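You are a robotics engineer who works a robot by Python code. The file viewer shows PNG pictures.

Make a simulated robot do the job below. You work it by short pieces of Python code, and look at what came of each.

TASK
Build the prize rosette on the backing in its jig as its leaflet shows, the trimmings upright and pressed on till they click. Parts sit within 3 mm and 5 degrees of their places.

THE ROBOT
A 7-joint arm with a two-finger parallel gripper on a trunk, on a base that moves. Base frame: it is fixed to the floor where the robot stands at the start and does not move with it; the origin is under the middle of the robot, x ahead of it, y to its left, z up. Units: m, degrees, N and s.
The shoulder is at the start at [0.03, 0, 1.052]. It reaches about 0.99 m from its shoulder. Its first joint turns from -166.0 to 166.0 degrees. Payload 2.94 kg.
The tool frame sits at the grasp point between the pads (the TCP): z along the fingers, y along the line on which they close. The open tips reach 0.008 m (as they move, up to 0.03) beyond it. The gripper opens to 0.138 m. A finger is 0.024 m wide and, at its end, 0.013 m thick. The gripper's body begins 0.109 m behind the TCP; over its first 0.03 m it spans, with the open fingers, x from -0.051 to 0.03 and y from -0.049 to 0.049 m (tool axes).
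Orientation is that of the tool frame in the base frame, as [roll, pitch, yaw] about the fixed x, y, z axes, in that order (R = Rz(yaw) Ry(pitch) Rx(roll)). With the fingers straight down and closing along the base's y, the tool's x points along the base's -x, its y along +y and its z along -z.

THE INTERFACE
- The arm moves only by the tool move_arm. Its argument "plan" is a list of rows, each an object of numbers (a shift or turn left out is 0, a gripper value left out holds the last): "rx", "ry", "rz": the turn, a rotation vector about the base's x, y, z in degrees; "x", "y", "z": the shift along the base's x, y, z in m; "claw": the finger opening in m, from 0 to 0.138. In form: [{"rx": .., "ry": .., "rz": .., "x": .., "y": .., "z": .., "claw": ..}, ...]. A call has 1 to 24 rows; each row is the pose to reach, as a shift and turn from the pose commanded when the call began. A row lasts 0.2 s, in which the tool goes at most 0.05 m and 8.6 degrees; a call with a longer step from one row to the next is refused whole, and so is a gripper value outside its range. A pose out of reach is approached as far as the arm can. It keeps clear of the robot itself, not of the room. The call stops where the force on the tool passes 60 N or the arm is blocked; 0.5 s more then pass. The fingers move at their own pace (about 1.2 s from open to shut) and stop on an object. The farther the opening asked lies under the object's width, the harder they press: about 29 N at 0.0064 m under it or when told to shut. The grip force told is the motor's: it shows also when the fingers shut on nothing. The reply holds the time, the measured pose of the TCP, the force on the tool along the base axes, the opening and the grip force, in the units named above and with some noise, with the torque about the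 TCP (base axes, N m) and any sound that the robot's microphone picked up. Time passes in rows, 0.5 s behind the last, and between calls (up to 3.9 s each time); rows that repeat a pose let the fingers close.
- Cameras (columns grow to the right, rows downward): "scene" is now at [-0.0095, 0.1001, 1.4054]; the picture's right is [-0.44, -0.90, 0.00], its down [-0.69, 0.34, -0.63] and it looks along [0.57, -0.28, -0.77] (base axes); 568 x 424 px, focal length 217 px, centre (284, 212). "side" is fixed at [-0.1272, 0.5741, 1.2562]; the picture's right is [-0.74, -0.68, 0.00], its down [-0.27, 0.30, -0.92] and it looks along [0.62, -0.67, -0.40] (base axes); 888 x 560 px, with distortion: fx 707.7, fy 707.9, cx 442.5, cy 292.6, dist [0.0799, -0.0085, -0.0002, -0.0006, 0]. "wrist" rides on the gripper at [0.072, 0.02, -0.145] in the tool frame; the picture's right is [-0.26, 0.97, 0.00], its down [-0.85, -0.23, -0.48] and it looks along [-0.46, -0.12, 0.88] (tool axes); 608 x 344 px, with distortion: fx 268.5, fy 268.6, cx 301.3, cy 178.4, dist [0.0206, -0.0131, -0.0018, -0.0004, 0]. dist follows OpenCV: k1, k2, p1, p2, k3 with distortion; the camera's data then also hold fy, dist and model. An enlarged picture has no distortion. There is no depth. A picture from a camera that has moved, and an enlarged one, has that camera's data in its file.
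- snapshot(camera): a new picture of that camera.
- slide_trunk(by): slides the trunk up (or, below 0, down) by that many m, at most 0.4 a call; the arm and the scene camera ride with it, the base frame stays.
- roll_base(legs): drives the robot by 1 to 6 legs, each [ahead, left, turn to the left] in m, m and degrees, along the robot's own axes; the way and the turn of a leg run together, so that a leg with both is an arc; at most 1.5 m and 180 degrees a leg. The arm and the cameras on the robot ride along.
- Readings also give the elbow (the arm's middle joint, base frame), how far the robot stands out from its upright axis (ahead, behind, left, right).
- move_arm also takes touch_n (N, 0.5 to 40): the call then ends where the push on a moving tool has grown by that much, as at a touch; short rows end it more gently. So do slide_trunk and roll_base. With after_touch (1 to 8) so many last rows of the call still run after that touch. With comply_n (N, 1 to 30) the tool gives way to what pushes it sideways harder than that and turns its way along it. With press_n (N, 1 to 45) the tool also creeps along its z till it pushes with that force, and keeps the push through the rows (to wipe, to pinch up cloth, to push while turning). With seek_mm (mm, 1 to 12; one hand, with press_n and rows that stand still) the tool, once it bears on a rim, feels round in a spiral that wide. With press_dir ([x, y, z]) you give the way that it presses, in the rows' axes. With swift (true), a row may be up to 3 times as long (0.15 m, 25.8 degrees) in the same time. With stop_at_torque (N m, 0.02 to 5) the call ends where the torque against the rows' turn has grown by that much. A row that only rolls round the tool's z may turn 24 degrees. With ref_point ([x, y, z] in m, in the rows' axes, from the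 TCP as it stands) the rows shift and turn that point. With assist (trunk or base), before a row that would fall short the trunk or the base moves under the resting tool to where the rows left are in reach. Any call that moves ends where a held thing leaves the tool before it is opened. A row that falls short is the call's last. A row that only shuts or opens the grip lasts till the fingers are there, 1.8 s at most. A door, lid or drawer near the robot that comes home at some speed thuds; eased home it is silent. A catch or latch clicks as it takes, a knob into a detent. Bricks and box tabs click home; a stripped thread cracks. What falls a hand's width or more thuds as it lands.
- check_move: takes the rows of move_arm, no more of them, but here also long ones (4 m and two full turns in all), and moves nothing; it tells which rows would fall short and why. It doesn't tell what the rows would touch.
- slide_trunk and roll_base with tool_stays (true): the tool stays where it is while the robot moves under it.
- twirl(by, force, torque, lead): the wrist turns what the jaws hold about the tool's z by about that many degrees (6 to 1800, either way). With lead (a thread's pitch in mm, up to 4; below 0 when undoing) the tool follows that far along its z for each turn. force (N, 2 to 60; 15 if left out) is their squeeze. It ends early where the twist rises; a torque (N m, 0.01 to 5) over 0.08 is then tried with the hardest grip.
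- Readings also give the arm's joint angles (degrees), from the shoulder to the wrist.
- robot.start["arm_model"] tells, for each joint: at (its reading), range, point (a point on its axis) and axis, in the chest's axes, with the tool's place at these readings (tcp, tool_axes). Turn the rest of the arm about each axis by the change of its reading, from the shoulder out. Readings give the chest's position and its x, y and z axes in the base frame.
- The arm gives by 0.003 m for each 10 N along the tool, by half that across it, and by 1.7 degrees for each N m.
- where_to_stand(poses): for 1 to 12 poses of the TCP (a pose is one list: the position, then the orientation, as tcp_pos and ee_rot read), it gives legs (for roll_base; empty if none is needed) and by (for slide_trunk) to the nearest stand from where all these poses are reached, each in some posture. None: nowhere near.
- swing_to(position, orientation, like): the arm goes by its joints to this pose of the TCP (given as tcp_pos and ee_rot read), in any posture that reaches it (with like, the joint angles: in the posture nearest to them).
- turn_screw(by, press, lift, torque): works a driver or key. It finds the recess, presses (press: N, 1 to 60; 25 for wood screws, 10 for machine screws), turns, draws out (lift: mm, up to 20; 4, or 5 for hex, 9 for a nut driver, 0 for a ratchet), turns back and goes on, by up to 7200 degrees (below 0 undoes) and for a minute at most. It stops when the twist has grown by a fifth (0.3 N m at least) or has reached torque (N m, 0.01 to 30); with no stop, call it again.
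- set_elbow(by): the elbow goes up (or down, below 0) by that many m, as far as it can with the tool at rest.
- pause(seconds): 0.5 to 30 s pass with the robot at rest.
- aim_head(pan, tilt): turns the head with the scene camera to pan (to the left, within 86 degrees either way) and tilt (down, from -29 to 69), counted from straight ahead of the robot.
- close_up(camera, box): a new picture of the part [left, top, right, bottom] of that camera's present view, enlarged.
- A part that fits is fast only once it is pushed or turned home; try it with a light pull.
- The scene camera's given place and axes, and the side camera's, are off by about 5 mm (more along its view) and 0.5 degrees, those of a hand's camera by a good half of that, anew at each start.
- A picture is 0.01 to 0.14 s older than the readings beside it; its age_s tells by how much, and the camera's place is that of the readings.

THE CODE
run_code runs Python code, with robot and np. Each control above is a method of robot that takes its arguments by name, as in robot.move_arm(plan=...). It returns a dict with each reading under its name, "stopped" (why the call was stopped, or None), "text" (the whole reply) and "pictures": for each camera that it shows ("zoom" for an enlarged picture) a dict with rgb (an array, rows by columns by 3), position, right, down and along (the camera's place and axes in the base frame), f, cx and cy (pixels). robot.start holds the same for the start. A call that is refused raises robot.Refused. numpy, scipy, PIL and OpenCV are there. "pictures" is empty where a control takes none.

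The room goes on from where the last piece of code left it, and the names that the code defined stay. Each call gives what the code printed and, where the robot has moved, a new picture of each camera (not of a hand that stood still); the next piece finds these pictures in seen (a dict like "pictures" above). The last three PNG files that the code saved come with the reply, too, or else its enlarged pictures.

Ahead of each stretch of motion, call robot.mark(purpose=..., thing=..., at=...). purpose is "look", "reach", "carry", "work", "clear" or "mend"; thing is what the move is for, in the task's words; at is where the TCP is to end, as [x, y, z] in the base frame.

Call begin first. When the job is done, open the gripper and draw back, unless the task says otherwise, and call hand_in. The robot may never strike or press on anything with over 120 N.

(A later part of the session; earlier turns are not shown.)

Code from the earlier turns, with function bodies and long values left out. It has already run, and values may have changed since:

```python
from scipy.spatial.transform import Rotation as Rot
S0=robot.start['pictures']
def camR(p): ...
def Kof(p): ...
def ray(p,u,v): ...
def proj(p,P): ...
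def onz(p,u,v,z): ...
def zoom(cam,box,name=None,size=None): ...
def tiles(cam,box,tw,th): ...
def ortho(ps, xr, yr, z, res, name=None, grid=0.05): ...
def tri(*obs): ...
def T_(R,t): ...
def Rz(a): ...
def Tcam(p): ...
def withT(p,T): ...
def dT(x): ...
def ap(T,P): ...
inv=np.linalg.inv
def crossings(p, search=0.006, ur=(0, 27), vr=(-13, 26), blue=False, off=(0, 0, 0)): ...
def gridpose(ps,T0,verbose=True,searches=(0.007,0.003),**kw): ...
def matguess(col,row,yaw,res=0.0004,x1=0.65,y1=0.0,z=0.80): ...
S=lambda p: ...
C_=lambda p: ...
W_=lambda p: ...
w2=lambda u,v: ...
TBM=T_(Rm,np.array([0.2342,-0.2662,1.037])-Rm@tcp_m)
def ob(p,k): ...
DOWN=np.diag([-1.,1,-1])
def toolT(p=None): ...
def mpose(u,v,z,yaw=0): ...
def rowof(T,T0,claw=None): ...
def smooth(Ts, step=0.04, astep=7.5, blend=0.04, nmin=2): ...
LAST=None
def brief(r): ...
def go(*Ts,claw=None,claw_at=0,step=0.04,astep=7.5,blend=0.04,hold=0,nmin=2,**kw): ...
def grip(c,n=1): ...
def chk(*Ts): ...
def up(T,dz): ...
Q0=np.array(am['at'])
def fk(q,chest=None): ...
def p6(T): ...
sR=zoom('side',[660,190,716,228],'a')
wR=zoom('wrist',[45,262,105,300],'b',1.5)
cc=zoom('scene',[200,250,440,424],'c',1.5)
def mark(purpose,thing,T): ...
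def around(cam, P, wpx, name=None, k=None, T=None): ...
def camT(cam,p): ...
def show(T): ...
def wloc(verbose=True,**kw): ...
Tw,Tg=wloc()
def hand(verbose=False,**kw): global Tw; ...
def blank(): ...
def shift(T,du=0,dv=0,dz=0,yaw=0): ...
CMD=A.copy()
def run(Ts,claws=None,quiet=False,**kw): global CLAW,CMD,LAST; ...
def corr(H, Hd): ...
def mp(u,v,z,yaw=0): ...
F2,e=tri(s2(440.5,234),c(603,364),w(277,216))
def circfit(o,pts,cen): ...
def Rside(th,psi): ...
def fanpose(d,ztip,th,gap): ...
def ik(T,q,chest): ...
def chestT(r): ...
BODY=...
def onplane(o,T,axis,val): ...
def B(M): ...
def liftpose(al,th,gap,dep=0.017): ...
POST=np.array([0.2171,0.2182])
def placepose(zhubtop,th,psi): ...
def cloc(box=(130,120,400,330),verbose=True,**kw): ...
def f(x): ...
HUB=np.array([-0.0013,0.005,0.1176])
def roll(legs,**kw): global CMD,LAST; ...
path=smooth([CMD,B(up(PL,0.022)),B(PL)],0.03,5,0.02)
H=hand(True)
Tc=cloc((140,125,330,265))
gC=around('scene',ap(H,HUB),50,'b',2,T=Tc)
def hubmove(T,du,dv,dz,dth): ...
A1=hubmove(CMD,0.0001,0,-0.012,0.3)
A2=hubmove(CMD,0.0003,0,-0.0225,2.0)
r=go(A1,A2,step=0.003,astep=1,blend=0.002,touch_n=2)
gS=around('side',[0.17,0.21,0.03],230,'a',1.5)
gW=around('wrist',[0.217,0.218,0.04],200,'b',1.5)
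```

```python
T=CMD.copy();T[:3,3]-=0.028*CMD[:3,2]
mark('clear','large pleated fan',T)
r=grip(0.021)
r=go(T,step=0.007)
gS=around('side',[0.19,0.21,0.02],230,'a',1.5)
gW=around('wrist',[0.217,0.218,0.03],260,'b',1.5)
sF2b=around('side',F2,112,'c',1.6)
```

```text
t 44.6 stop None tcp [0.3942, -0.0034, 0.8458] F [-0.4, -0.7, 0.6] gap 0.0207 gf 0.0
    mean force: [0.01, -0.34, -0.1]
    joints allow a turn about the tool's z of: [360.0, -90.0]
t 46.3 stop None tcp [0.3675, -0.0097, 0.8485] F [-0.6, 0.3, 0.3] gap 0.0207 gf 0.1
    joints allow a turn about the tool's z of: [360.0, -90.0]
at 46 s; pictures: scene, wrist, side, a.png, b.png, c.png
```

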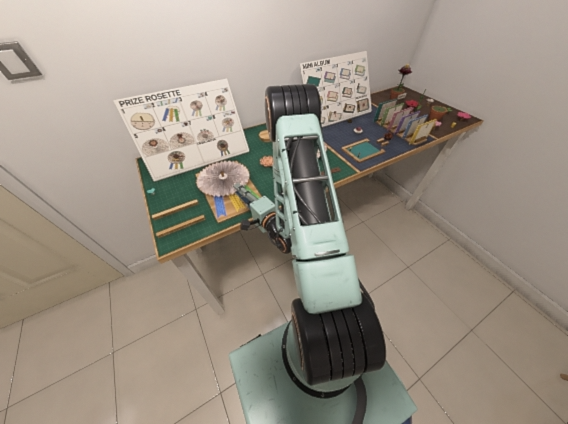

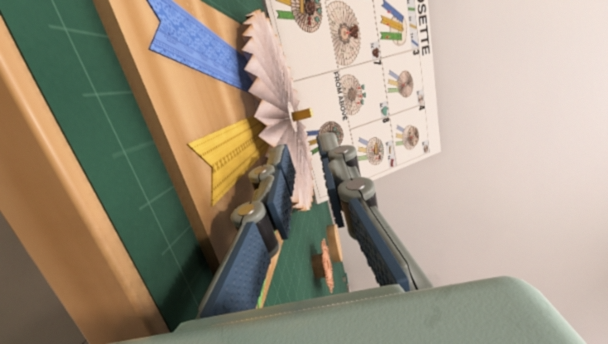

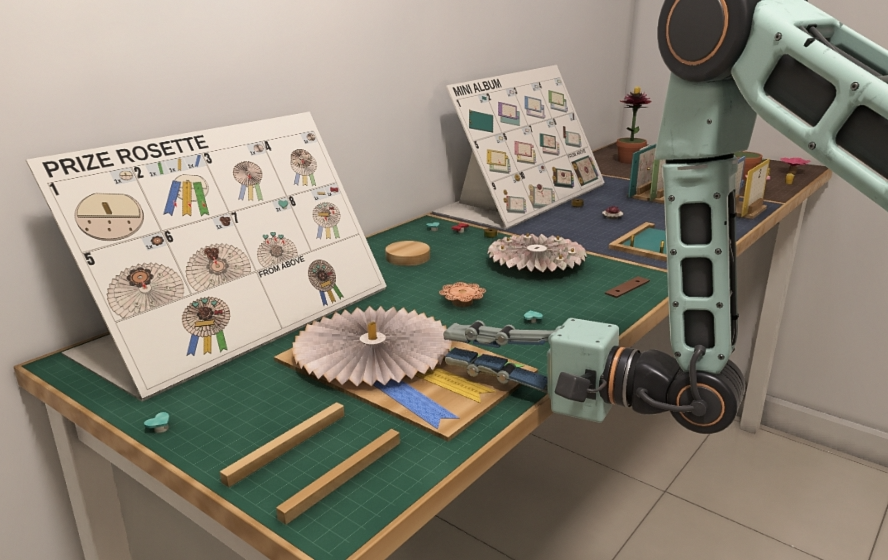

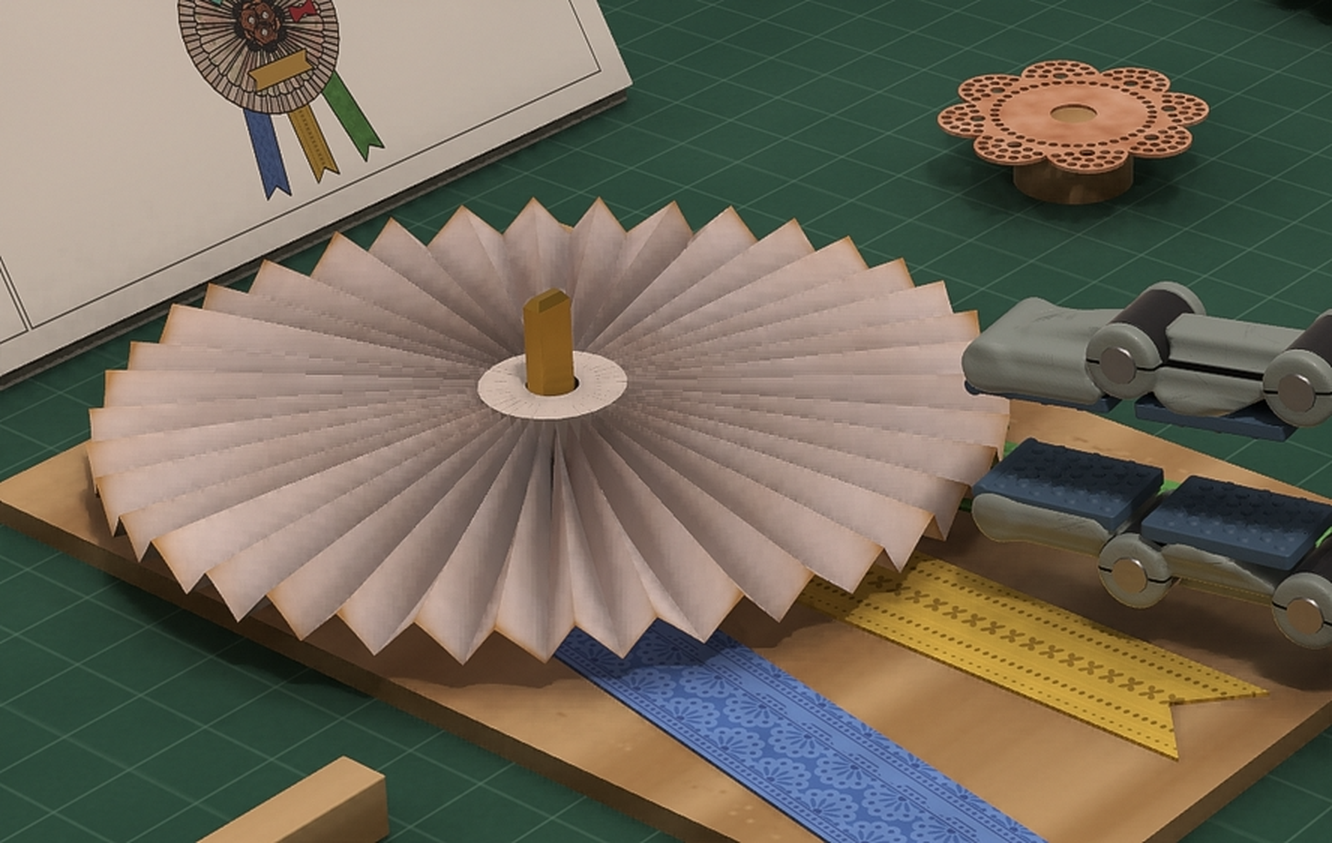

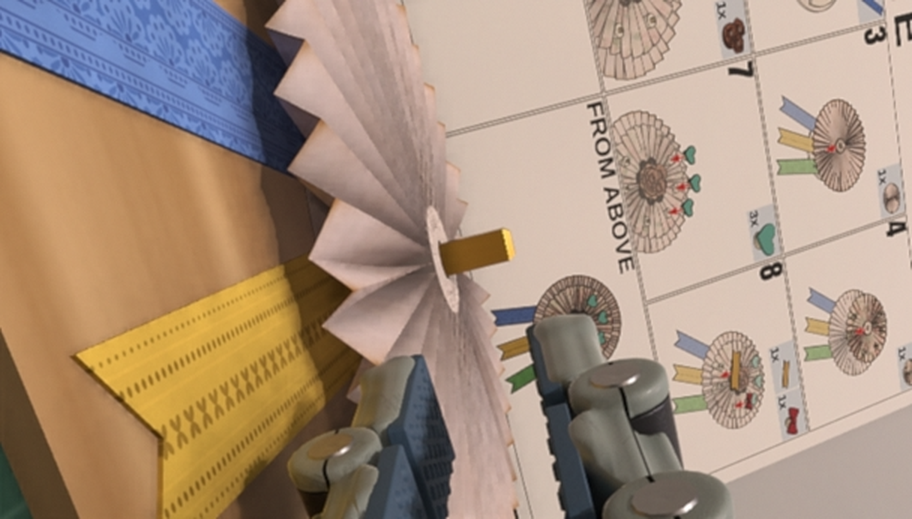

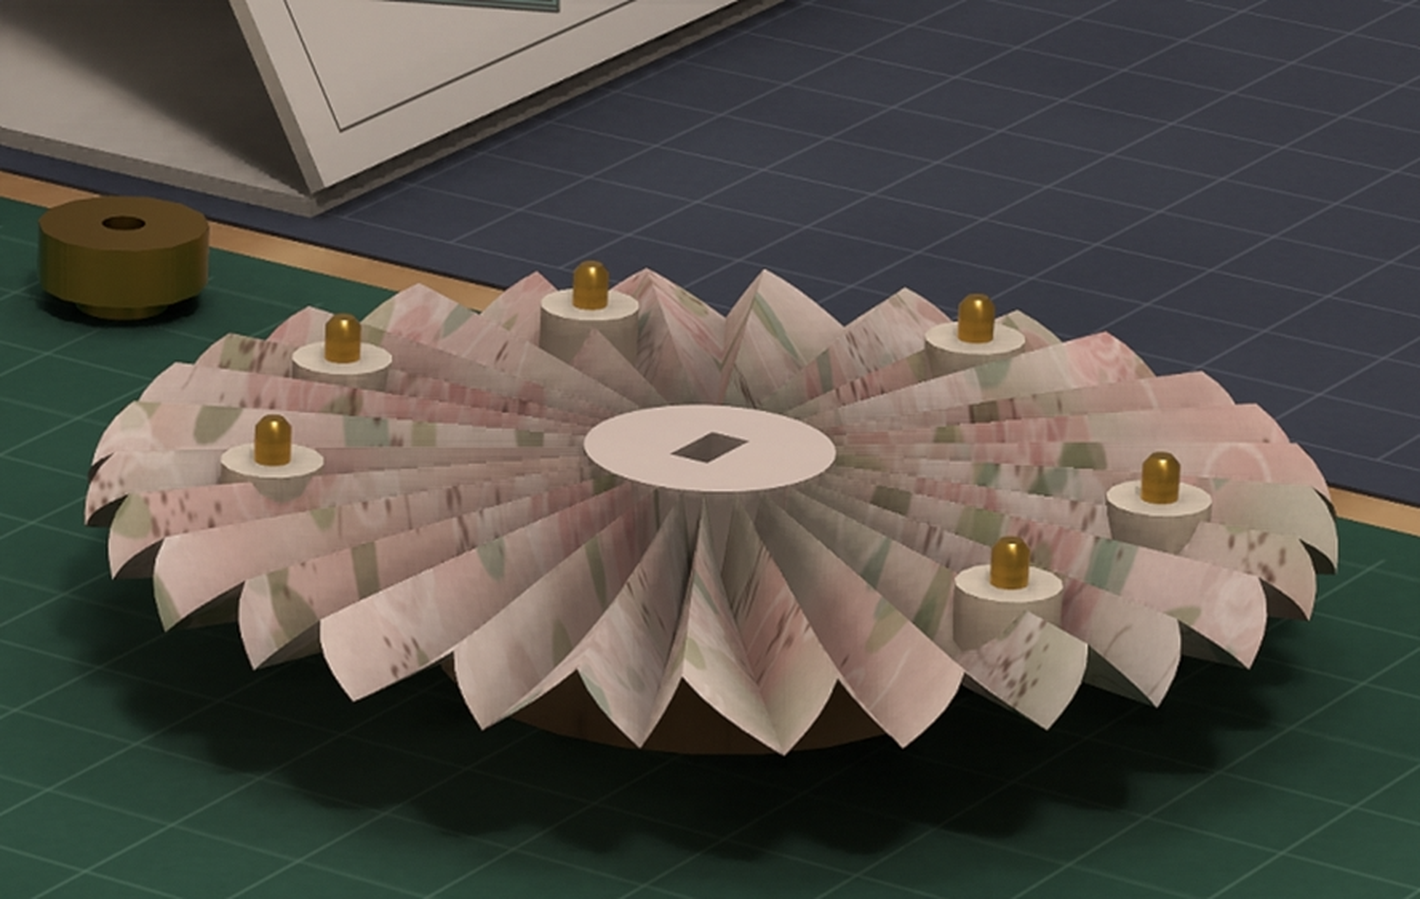

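```python
s=ob(gS,1.5)
for z in(0.024,0.0245,0.025):print(onz(*s(552.5,385),z))
s=ob(sF2b,1.6)
Z2=0.0306
F2=onz(*s(710,447.5),Z2);print('F2',F2)
PIN={}
for k,a,t in[('HL',(272.5,460),(273,415)),('HM',(342,358),(343,313)),('HR',(590,305),(591,261)),('BOW',(975,338),(977,293)),('BR',(1159,498),(1161,452)),('BL',(1008,583),(1010,536))]:
    X=onz(*s(*a),Z2);d=X-F2;PIN[k]=d
    zs=np.linspace(0.03,0.04,101);zt=zs[np.argmin([np.linalg.norm(onz(*s(*t),z)[:2]-X[:2]) for z in zs])]
    print(k,X,d,np.hypot(d[0],d[1]).round(4),np.degrees(np.arctan2(d[1],d[0])).round(1),'top',zt)
print('slot',[onz(*s(*p),Z2)-F2 for p in[(671,453),(714,432),(749,441),(706,463)]])
print('pin dia',np.linalg.norm(onz(*s(991,575),0.032)-onz(*s(1029,575),0.032)),'ped',np.linalg.norm(onz(*s(955,583),Z2)-onz(*s(1062,583),Z2)))
for a,b in[('HL','BR'),('HR','BL'),('HM','BL'),('HM','BR')]:
    d=PIN[a]-PIN[b];print(a,b,np.linalg.norm(d),np.degrees(np.arctan2(d[1],d[0])),(PIN[a]+PIN[b])/2)
RS,e=tri((S(sR),425,400),ob(W_(wR),1.5)(480,200));print('rose',RS,e,ap(TBM,RS))
poses=[mpose(0.217,-0.194,0.045,-60),mpose(0.217,0.218,0.04,-60),mpose(0.217,0.218,0.1,0),mpose(RS[0],RS[1],0.035,0),mpose(0.479,-0.231,0.035,0),mpose(0.479,-0.231,0.09,0),mpose(0.427,-0.251,0.035,0),mpose(0.265,0.494,0.035,0),mpose(0.265,0.494,0.09,0)]
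for T in poses:print(T[:3,3])
print(robot.where_to_stand(poses=[p6(T) for T in poses])['text'])
print(robot.where_to_stand(poses=[p6(T) for T in poses[:4]])['text'])
print(LAST['text'])
```

```text
[0.2161 0.2176 0.024 ]
[0.2155 0.2183 0.0245]
[0.2148 0.219  0.025 ]
F2 [ 0.2169 -0.1937  0.0306]
HL [ 0.2614 -0.1534  0.0306] [0.0445 0.0403 0.    ] 0.06 42.2 top 0.0371
HM [ 0.2768 -0.1934  0.0306] [0.0598 0.0003 0.    ] 0.0598 0.3 top 0.0373
HR [ 0.2613 -0.2334  0.0306] [ 0.0443 -0.0397 -0.    ] 0.0595 -41.9 top 0.0372
BOW [ 0.2109 -0.2544  0.0306] [-0.0061 -0.0607  0.    ] 0.061 -95.7 top 0.0373
BR [ 0.159  -0.2135  0.0306] [-0.058  -0.0198  0.    ] 0.0613 -161.1 top 0.0372
BL [ 0.159  -0.1735  0.0306] [-0.0579  0.0202  0.    ] 0.0613 160.8 top 0.0372
slot [array([0.0031, 0.0051, 0.    ]), array([ 0.0028, -0.0056,  0.    ]), array([-0.0029, -0.0054,  0.    ]), array([-0.0028,  0.0055,  0.    ])]
pin dia 0.004955045325886686 ped 0.013967051998954677
HL BR 0.1187374433742695 30.392466992501475 [-0.0068  0.0102  0.    ]
HR BL 0.11850451590592367 -30.386492184761057 [-0.0068 -0.0098  0.    ]
HM BL 0.11940304522388474 -9.599402546898707 [0.001  0.0102 0.    ]
HM BR 0.11950658199803783 9.673642037234096 [ 0.0009 -0.0098  0.    ]
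rose [ 0.112  -0.6073  0.0002] [0.5, 0.5] [ 0.4606 -0.8092  0.7989]
[ 0.5375 -0.3898  0.8437]
[0.5097 0.0213 0.8387]
[0.5097 0.0213 0.8987]
[ 0.4606 -0.8092  0.8337]
[ 0.8014 -0.409   0.8337]
[ 0.8014 -0.409   0.8887]
[ 0.7508 -0.4325  0.8337]
[0.5389 0.2999 0.8337]
[0.5389 0.2999 0.8887]
legs: [[0.525, -0.225, 0.0], [0.0, 0.0, 15.0]]
by: -0.2
legs: [[0.3, -0.375, 0.0]]
by: 0.0
time: 46.3
tcp_pos: [0.3675, -0.0097, 0.8485]
ee_rot: [93.7, 0.2, 103.1]
force: [-0.6, 0.3, 0.3]
torque: [-0.02, -0.02, -0.03]
finger_gap: 0.0207
gripper_force: 0.1
joint angles: [15.7, 57.8, 0.7, 134.6, 151.4, 96.9, -96.6]
elbow: [0.1407, -0.0877, 1.2149]
joints allow a turn about the tool's z of: [360.0, -90.0]
trunk travel left (down, up): [-0.273, 0.181]
robot x, y, heading: [-0.2005, -0.0038, 0.1]
stands out: [0.599, 0.283, 0.283, 0.283]
chest position: [-0.1987, 0.0002, 1.0521]
chest axes: [[1.0, 0.0, 0.0], [0.0, 1.0, 0.0], [0.0, 0.0, 1.0]]
head pan, tilt: [-26.3, 50.6]
at 46 s; pictures: scene, wrist, side
```

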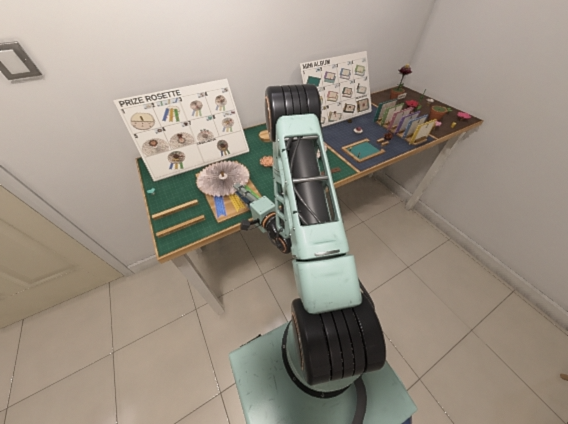

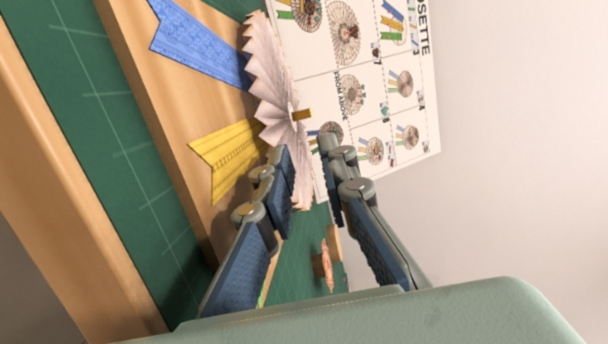

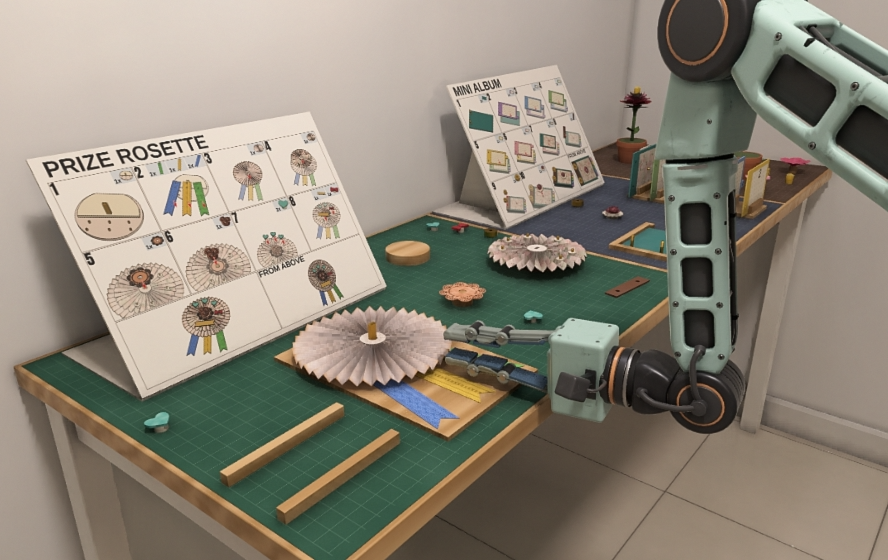

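```python
X,e=tri((S(S0['side']),590,470),ob(C_(cc),1.5)(105,385));print('box corner',ap(TBM,X),e)
for q4 in(2,10,20,30,40,140,147):
    q=Q0.copy();q[3]=q4;P=fk(q)[1];print(q4,np.linalg.norm(P[5]-P[1]))
tg={'F2':(0.21,-0.183,0.046,-59.6),'post':(0.21,0.228,0.04,-59.6),'rose':(0.112,-0.607,0.035,0),'hfar':(0.479,-0.231,0.035,0),'hfarup':(0.479,-0.231,0.08,0),'bow':(0.427,-0.251,0.035,0),'hleft':(0.265,0.494,0.035,0),'hleftup':(0.265,0.494,0.08,0),'hnear':(0.092,0.01,0.035,0),'ban':(0.028,0.024,0.035,0)}
for bx,by in[(0.10,-0.26),(0.115,-0.26)]:
    ch=T_(np.eye(3),[bx,by,1.052])
    for k,v in tg.items():
        T=mpose(*v);d=T[:3,3]-ch[:3,3];az=np.degrees(np.arctan2(d[1],d[0]))
        q,e=ik(T,[-az,50,0,70,0,60,az-v[3]],ch);print(k,np.hypot(d[0],d[1]).round(3),q.round(0),round(e,2))
print(ap(TBM,[-0.03,0.13,0]),onz(S(S0['side']),600,345,0),onz(C_(S0['scene']),280,268,0))
```

```text
box corner [0.0989 0.1609 0.9035] [0.4, 0.4]
2 0.7110056830521829
10 0.7131818769706263
20 0.7110173499167058
30 0.7034426147480015
40 0.690515354674422
140 0.30724244322526995
147 0.26740041415636456
F2 0.446 [ 17.  23.   1. 118.  -1.  38.  40.] 0.01
post 0.496 [-37.  30.   1. 107.  -1.  42.  94.] 0.0
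rose 0.657 [ 59.  55.   1.  62.  -1.  63. -62.] 0.0
hfar 0.717 [ 13.  66.   1.  41.  -1.  74. -16.] 0.01
hfarup 0.717 [ 13.  63.   1.  37.  -0.  79. -16.] 0.01
bow 0.673 [ 16.  55.   1.  61.  -1.  64. -19.] 0.0
hleft 0.711 [-54.  67.   1.  37.  -1.  76.  50.] 0.01
hleftup 0.711 [-54.  66.   0.  33.  -0.  81.  50.] 0.02
hnear 0.306 [-13.   9.   1. 144.  -0.  27.  10.] 0.01
ban 0.246 [-31.   6. -11. 147.   2.  31.  14.] 22.6
F2 0.432 [ 18.  21.   1. 121.  -0.  37.  39.] 0.01
post 0.484 [-38.  29.   1. 110.  -1.  41.  96.] 0.0
rose 0.649 [ 61.  53.   1.  65.  -1.  62. -64.] 0.0
hfar 0.702 [ 13.  61.   1.  49.  -1.  70. -16.] 0.01
hfarup 0.702 [ 13.  59.   1.  46.  -1.  75. -16.] 0.01
bow 0.659 [ 16.  53.   1.  66.  -1.  61. -19.] 0.0
hleft 0.702 [-55.  65.   1.  42.  -1.  73.  51.] 0.01
hleftup 0.702 [-55.  62.   1.  39.  -1.  78.  51.] 0.01
hnear 0.291 [-13.   7.   1. 147.  -0.  26.  11.] 0.01
ban 0.232 [-38.   6. -16. 147.   3.  33.  15.] 29.53
[ 0.2692 -0.0832  0.7987] [-0.0093  0.0093  0.    ] [-0.0357  0.1913  0.    ]
at 46 s; pictures: none, as the robot has not moved
```

```python
PIN={'HL':np.array([0.0443,0.0400]),'HM':np.array([0.0597,0.0]),'HR':np.array([0.0443,-0.0400]),'BOW':np.array([-0.0062,-0.0609]),'BR':np.array([-0.058,-0.020]),'BL':np.array([-0.058,0.020])}
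gm=(PIN['HL']+PIN['BR'])/2;GY=30.4-90
TG=mpose(*(F2[:2]+gm),0.046,GY)
mark('reach','small pleated fan',TG)
leg=np.array([0.3237,-0.26,0])
T=up(TG,0.045);T[:3,3]-=leg
path=smooth([CMD,up(CMD,0.04),T],0.04,7.5,0.03)
q=LAST['joint angles']
for P in path[::3]+[path[-1]]:
    q,e=ik(P,q,chestT(LAST));print(q.round(0),round(e,2))
t=robot.check_move(plan=[rowof(P,CMD) for P in path])['text'];print(len(path),t)
assert 'every row' in t
cl=[None]*len(path);cl[len(path)-7]=0.133
r=run(path,cl);print(r['joint angles'])
assert not r['stopped']
r=roll([[0.3233,-0.2606,0]])
H=hand(True)
gS=around('side',np.r_[F2[:2],0.06],150,'a',1.5)
gW=around('wrist',F2,420,'b',2.2,T=Tw)
```

```text
[ 16.  55.   1. 136. 152.  95. -96.] 0.0
[ 16.  36.  -5. 143. 143.  72. -89.] 0.01
[ 16.  19.  -9. 142. 120.  39. -71.] 0.01
[  0.  13. -24. 134.  64.  28. -18.] 0.03
[-19.  17. -42. 124.  26.  41.  15.] 0.01
[-21.  20. -45. 121.  20.  46.  20.] 0.0
15 every row is in reach
t 49.9 stop None tcp [0.2056, -0.12, 0.8901] F [-0.9, -0.8, 0.5] gap 0.1333 gf 0.1
    joints allow a turn about the tool's z of: [190.0, -220.0]
[-4.9, 16.4, -25.5, 121.2, 9.7, 44.2, 29.1]
t 52.7 stop None tcp [0.5322, -0.3831, 0.8914] F [0.7, -0.3, 0.3] gap 0.1333 gf 0.0
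[0.1251, -0.258, -0.3] [0.1282, -0.2622, 1.0524] [[1.0, -0.0016, -0.0002], [0.0016, 1.0, 0.0001], [0.0002, -0.0001, 1.0]]
cmd [0.5328342582744408, -0.38296262532011066, 0.8899357299469249, -179.9937475767474, -0.011182450574364294, 124.17832622200817] meas [0.5322, -0.3831, 0.8914] [180.0, 0.2, 124.1]
n 101 med res mm 0.058 d [-0.02  0.06 -0.03] [ 0.7 -0.8 -0.2]
n 100 med res mm 0.055 d [-0. -0. -0.] [ 0. -0. -0.]
hand [  0.2127  -0.187    0.0911  -0.1266  -0.0616 -59.7518] cmd [  0.2128  -0.1869   0.0912   0.0001   0.0134 -59.6917]
at 53 s; pictures: scene, wrist, side, a.png, b.png
```

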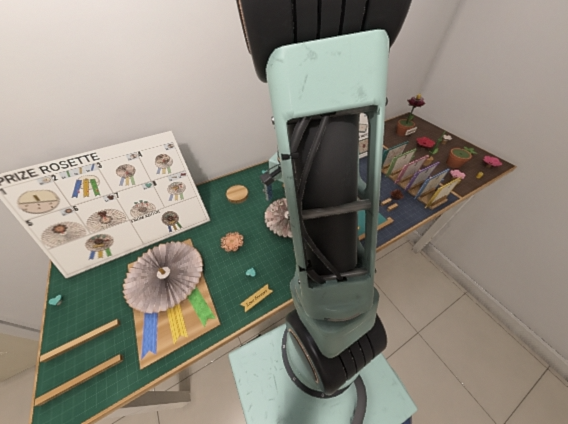

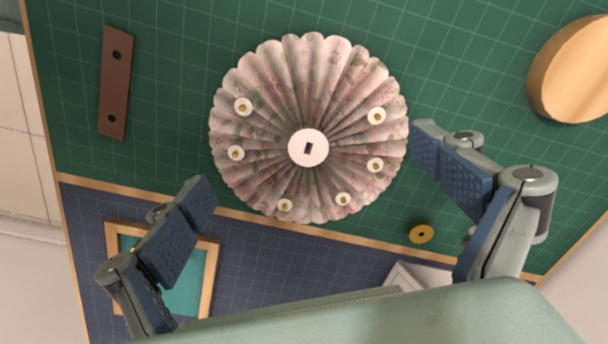

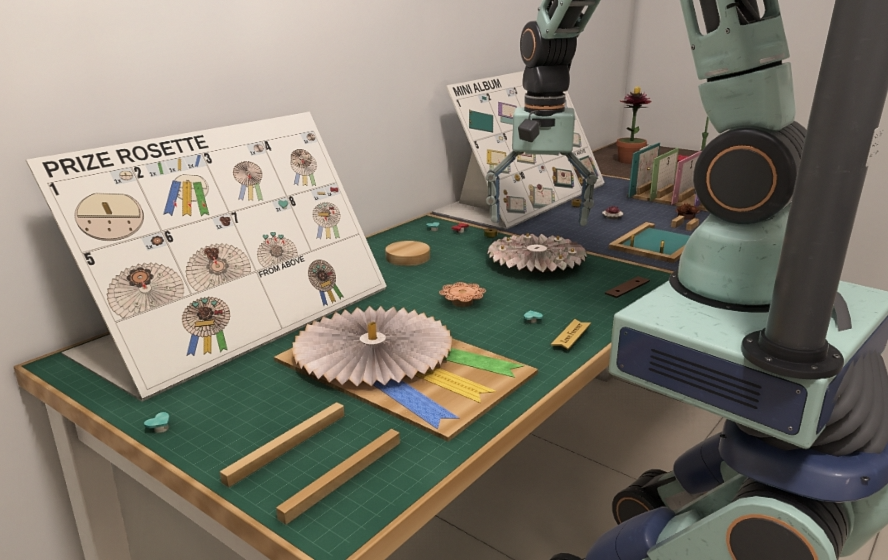

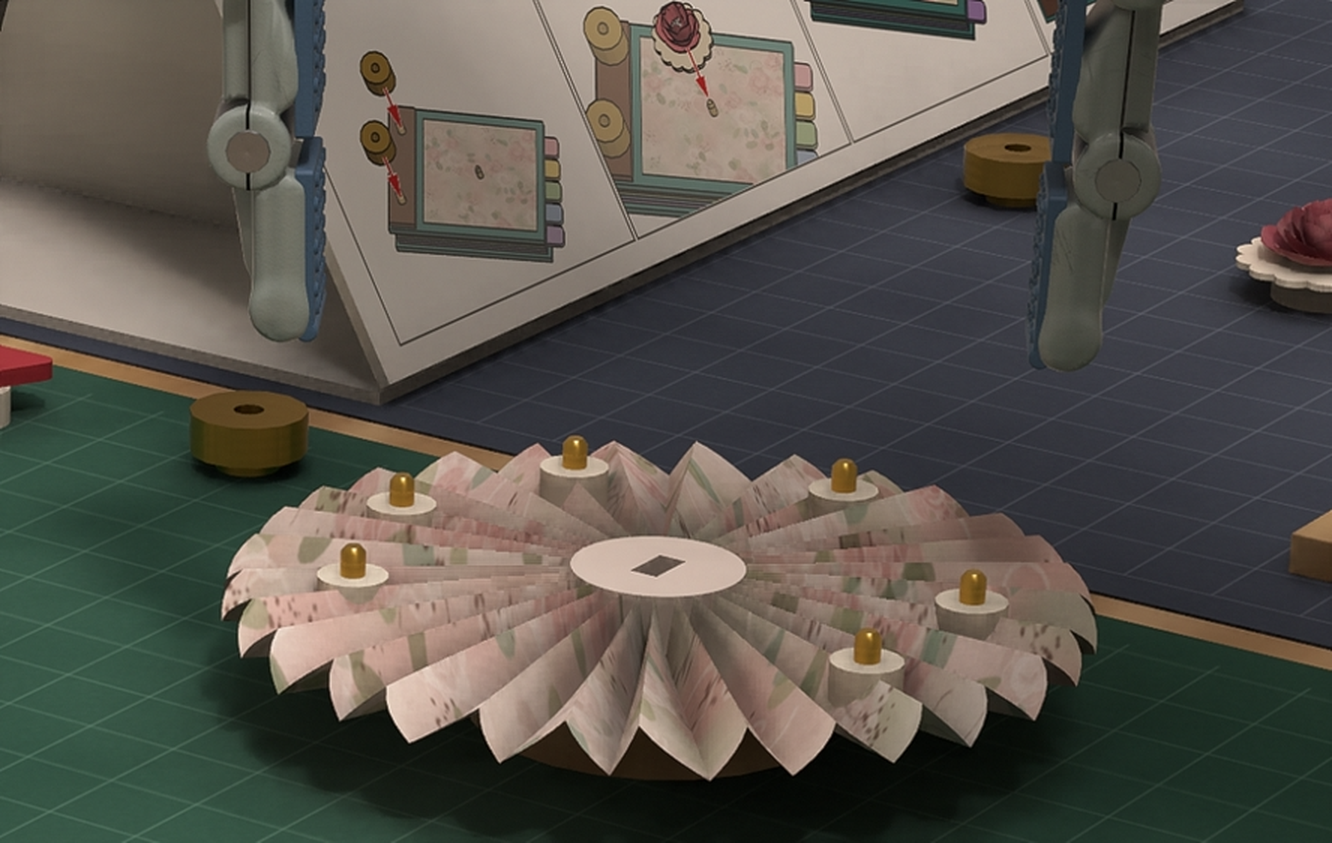

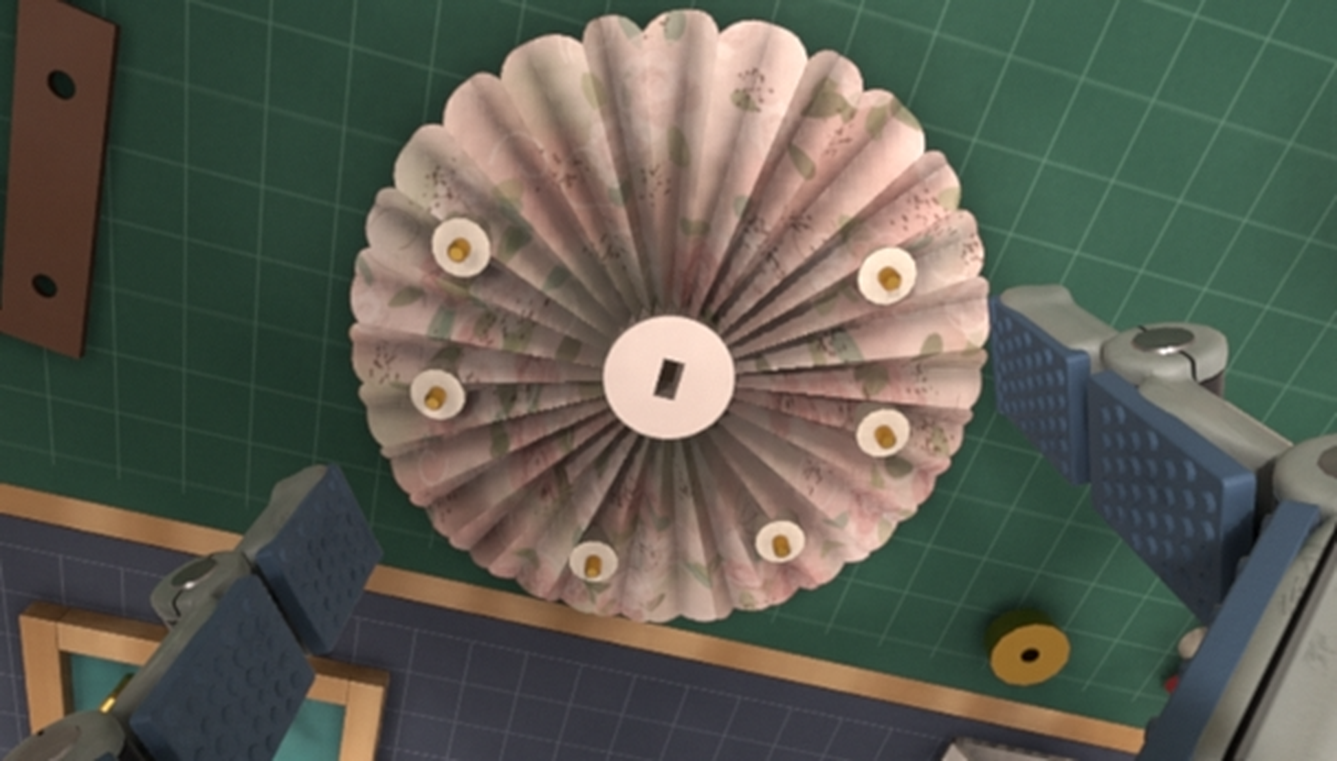

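```python
s=ob(gS,1.5);w=ob(gW,2.2)
for k,a,b in[('Ld',(244,152),(1164,340)),('Rd',(1118,180),(192,573)),('hub',(658,566),(669,378)),('HL',(353,575),(887,276)),('HM',(402,504),(883,433)),('HR',(574,467),(779.5,541)),('BOW',(843,490),(594,561)),('BR',(972,601),(438,394)),('BL',(867,660),(461,247))]:
    X,e=tri(s(*a),w(*b));print(k,X,e,ap(inv(H),X),(X-F2)[:2])
print('tips',onplane(s(311,341),H,0,0.012),onplane(s(1037,368),H,0,0.012),onplane(s(280,340),H,0,0.011))
```

```text
Ld [ 0.2761 -0.1349  0.1173] [0.3, 0.3] [ 0.0131  0.081  -0.0264] [0.0591 0.0588]
Rd [ 0.1362 -0.2157  0.1181] [0.1, 0.1] [ 0.0137 -0.0806 -0.027 ] [-0.0807 -0.0221]
hub [ 0.2169 -0.1936  0.0306] [0.1, 0.1] [-0.0077  0.0005  0.0604] [0.     0.0001]
HL [ 0.2616 -0.1538  0.0304] [0.0, 0.0] [0.0042 0.0591 0.0606] [0.0446 0.0399]
HM [ 0.2771 -0.194   0.0303] [0.1, 0.1] [-0.0384  0.0522  0.0608] [ 0.0601 -0.0004]
HR [ 0.2616 -0.2341  0.0303] [0.1, 0.1] [-0.0652  0.0187  0.0609] [ 0.0447 -0.0404]
BOW [ 0.2112 -0.255   0.0303] [0.1, 0.1] [-0.0578 -0.0354  0.0609] [-0.0057 -0.0613]
BR [ 0.1592 -0.2139  0.0304] [0.1, 0.1] [ 0.0039 -0.0597  0.0607] [-0.0578 -0.0202]
BL [ 0.1591 -0.1738  0.0306] [0.1, 0.1] [ 0.0386 -0.0396  0.0604] [-0.0579  0.0199]
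tips [0.012  0.0678 0.0106] [ 0.012  -0.0684  0.0105] [0.011  0.0738 0.011 ]
at 53 s; pictures: none, as the robot has not moved
```

```python
PIN={'HL':np.array([0.0446,0.0401]),'HM':np.array([0.0600,0.0]),'HR':np.array([0.0446,-0.0401]),'BOW':np.array([-0.0058,-0.0610]),'BR':np.array([-0.058,-0.020]),'BL':np.array([-0.058,0.020])}
r=go(corr(H,mp(0.2104,-0.1838,0.0456,GY)),step=0.012)
H=hand()
r=grip(0.1195,2)
H=hand()
gS=around('side',np.r_[F2[:2],0.04],130,'a',1.5)
gW=around('wrist',F2,420,'b',2.2,T=Tw)
```

```text
t 54.2 stop None tcp [0.5277, -0.3791, 0.8435] F [0.0, -0.8, -0.1] gap 0.1333 gf 0.1
    joints allow a turn about the tool's z of: [190.0, -270.0]
hand [  0.2094  -0.1838   0.0451  -0.1624  -0.086  -59.7724] cmd [  0.2106  -0.1837   0.0458   0.1266   0.0751 -59.5398]
t 55.4 stop None tcp [0.53, -0.3788, 0.8461] F [0.7, 0.4, 3.4] gap 0.124 gf 13.7
    mean force: [-0.13, 0.12, 1.71]
    joints allow a turn about the tool's z of: [190.0, -270.0]
hand [  0.2103  -0.1837   0.0462  -0.0538  -0.0892 -59.7814] cmd [  0.2106  -0.1837   0.0458   0.1266   0.0751 -59.5398]
at 55 s; pictures: scene, wrist, side, a.png, b.png
```

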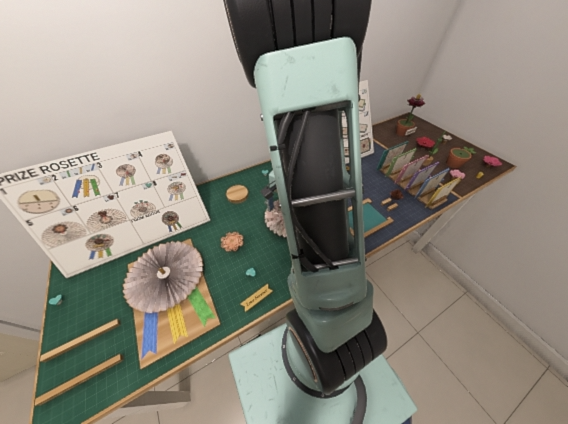

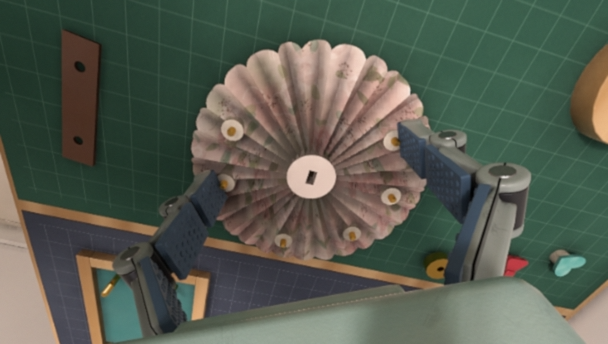

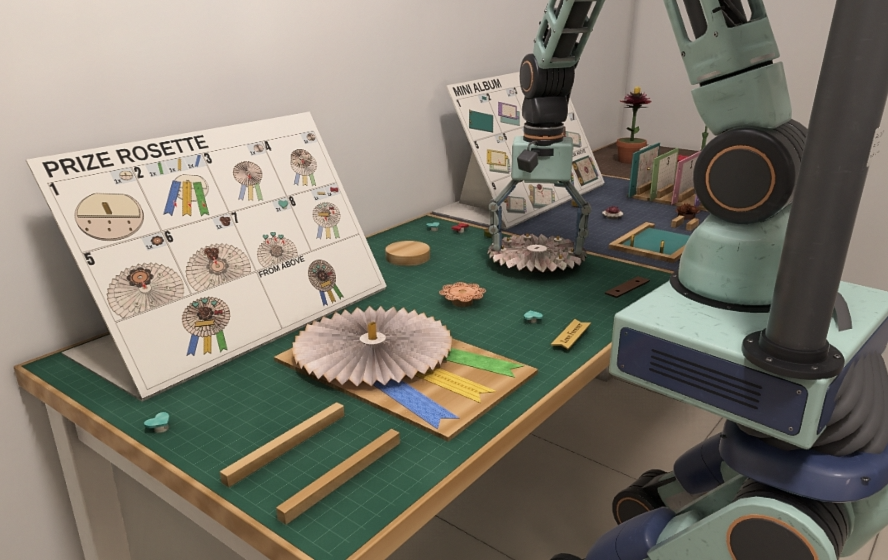

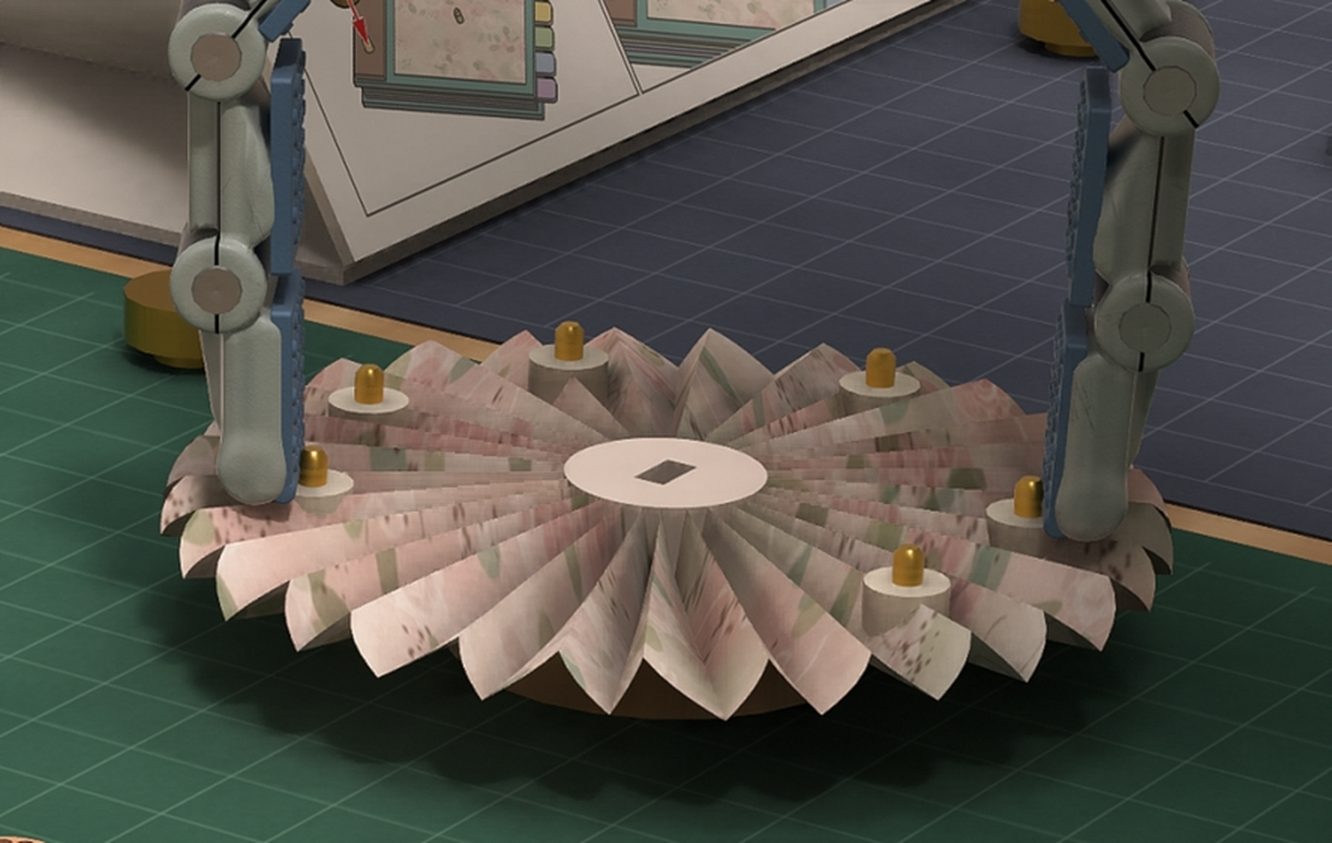

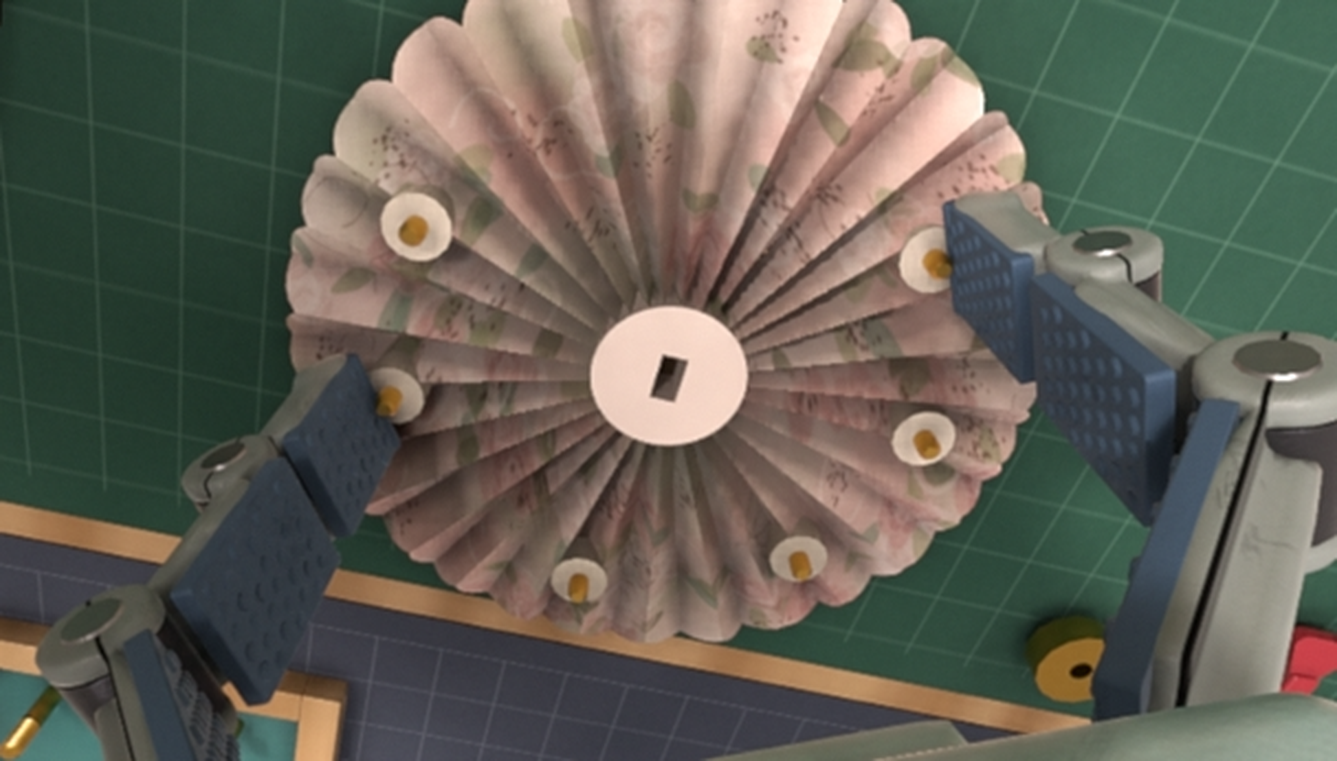

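```python
w=ob(gW,2.2);HUB2=ap(inv(H),tri(ob(gS,1.5)(665.5,472),w(669,377))[0]);print(HUB2)
PT2={k:ap(inv(H),onz(*w(*p),0.0304)) for k,p in[('BL',(416,227)),('HM',(923,438)),('HR',(799,558)),('BOW',(579,580))]}
def fan2pose(ztop):
    R=Rz(GY)@DOWN;return T_(R,np.r_[POST,ztop]-R@HUB2)
mark('carry','small pleated fan',TBM@fan2pose(0.0365))
r=go(up(CMD,0.045),step=0.012)
H=hand()
gW=around('wrist',ap(H,HUB2),420,'b',2.2,T=Tw)
gS=around('side',ap(H,HUB2),130,'a',1.5)
print({k:proj(gW,ap(H,v))*2.2 for k,v in PT2.items()},{k:proj(gS,ap(H,v))*1.5 for k,v in PT2.items()})
wHB=[withT(zoom('wrist',[500,200,608,290]),Tw)]
```

```text
[-0.0117  0.0008  0.0156]
t 56.9 stop None tcp [0.5296, -0.3796, 0.8905] F [-0.5, -0.3, -0.1] gap 0.124 gf 13.5
    joints allow a turn about the tool's z of: [190.0, -220.0]
hand [  0.2096  -0.1833   0.091   -0.0679  -0.127  -59.7496] cmd [  0.2106  -0.1837   0.0908   0.1266   0.0751 -59.5398]
{'BL': array([415.5636, 227.9009]), 'HM': array([922.6933, 438.9549]), 'HR': array([798.6616, 558.9855]), 'BOW': array([578.6053, 580.9912])} {'BL': array([917.7819, 525.426 ]), 'HM': array([370.1809, 357.9638]), 'HR': array([571.3396, 317.7237]), 'BOW': array([887.94  , 342.2838])}
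at 57 s; pictures: scene, wrist, side, b.png, a.png
```

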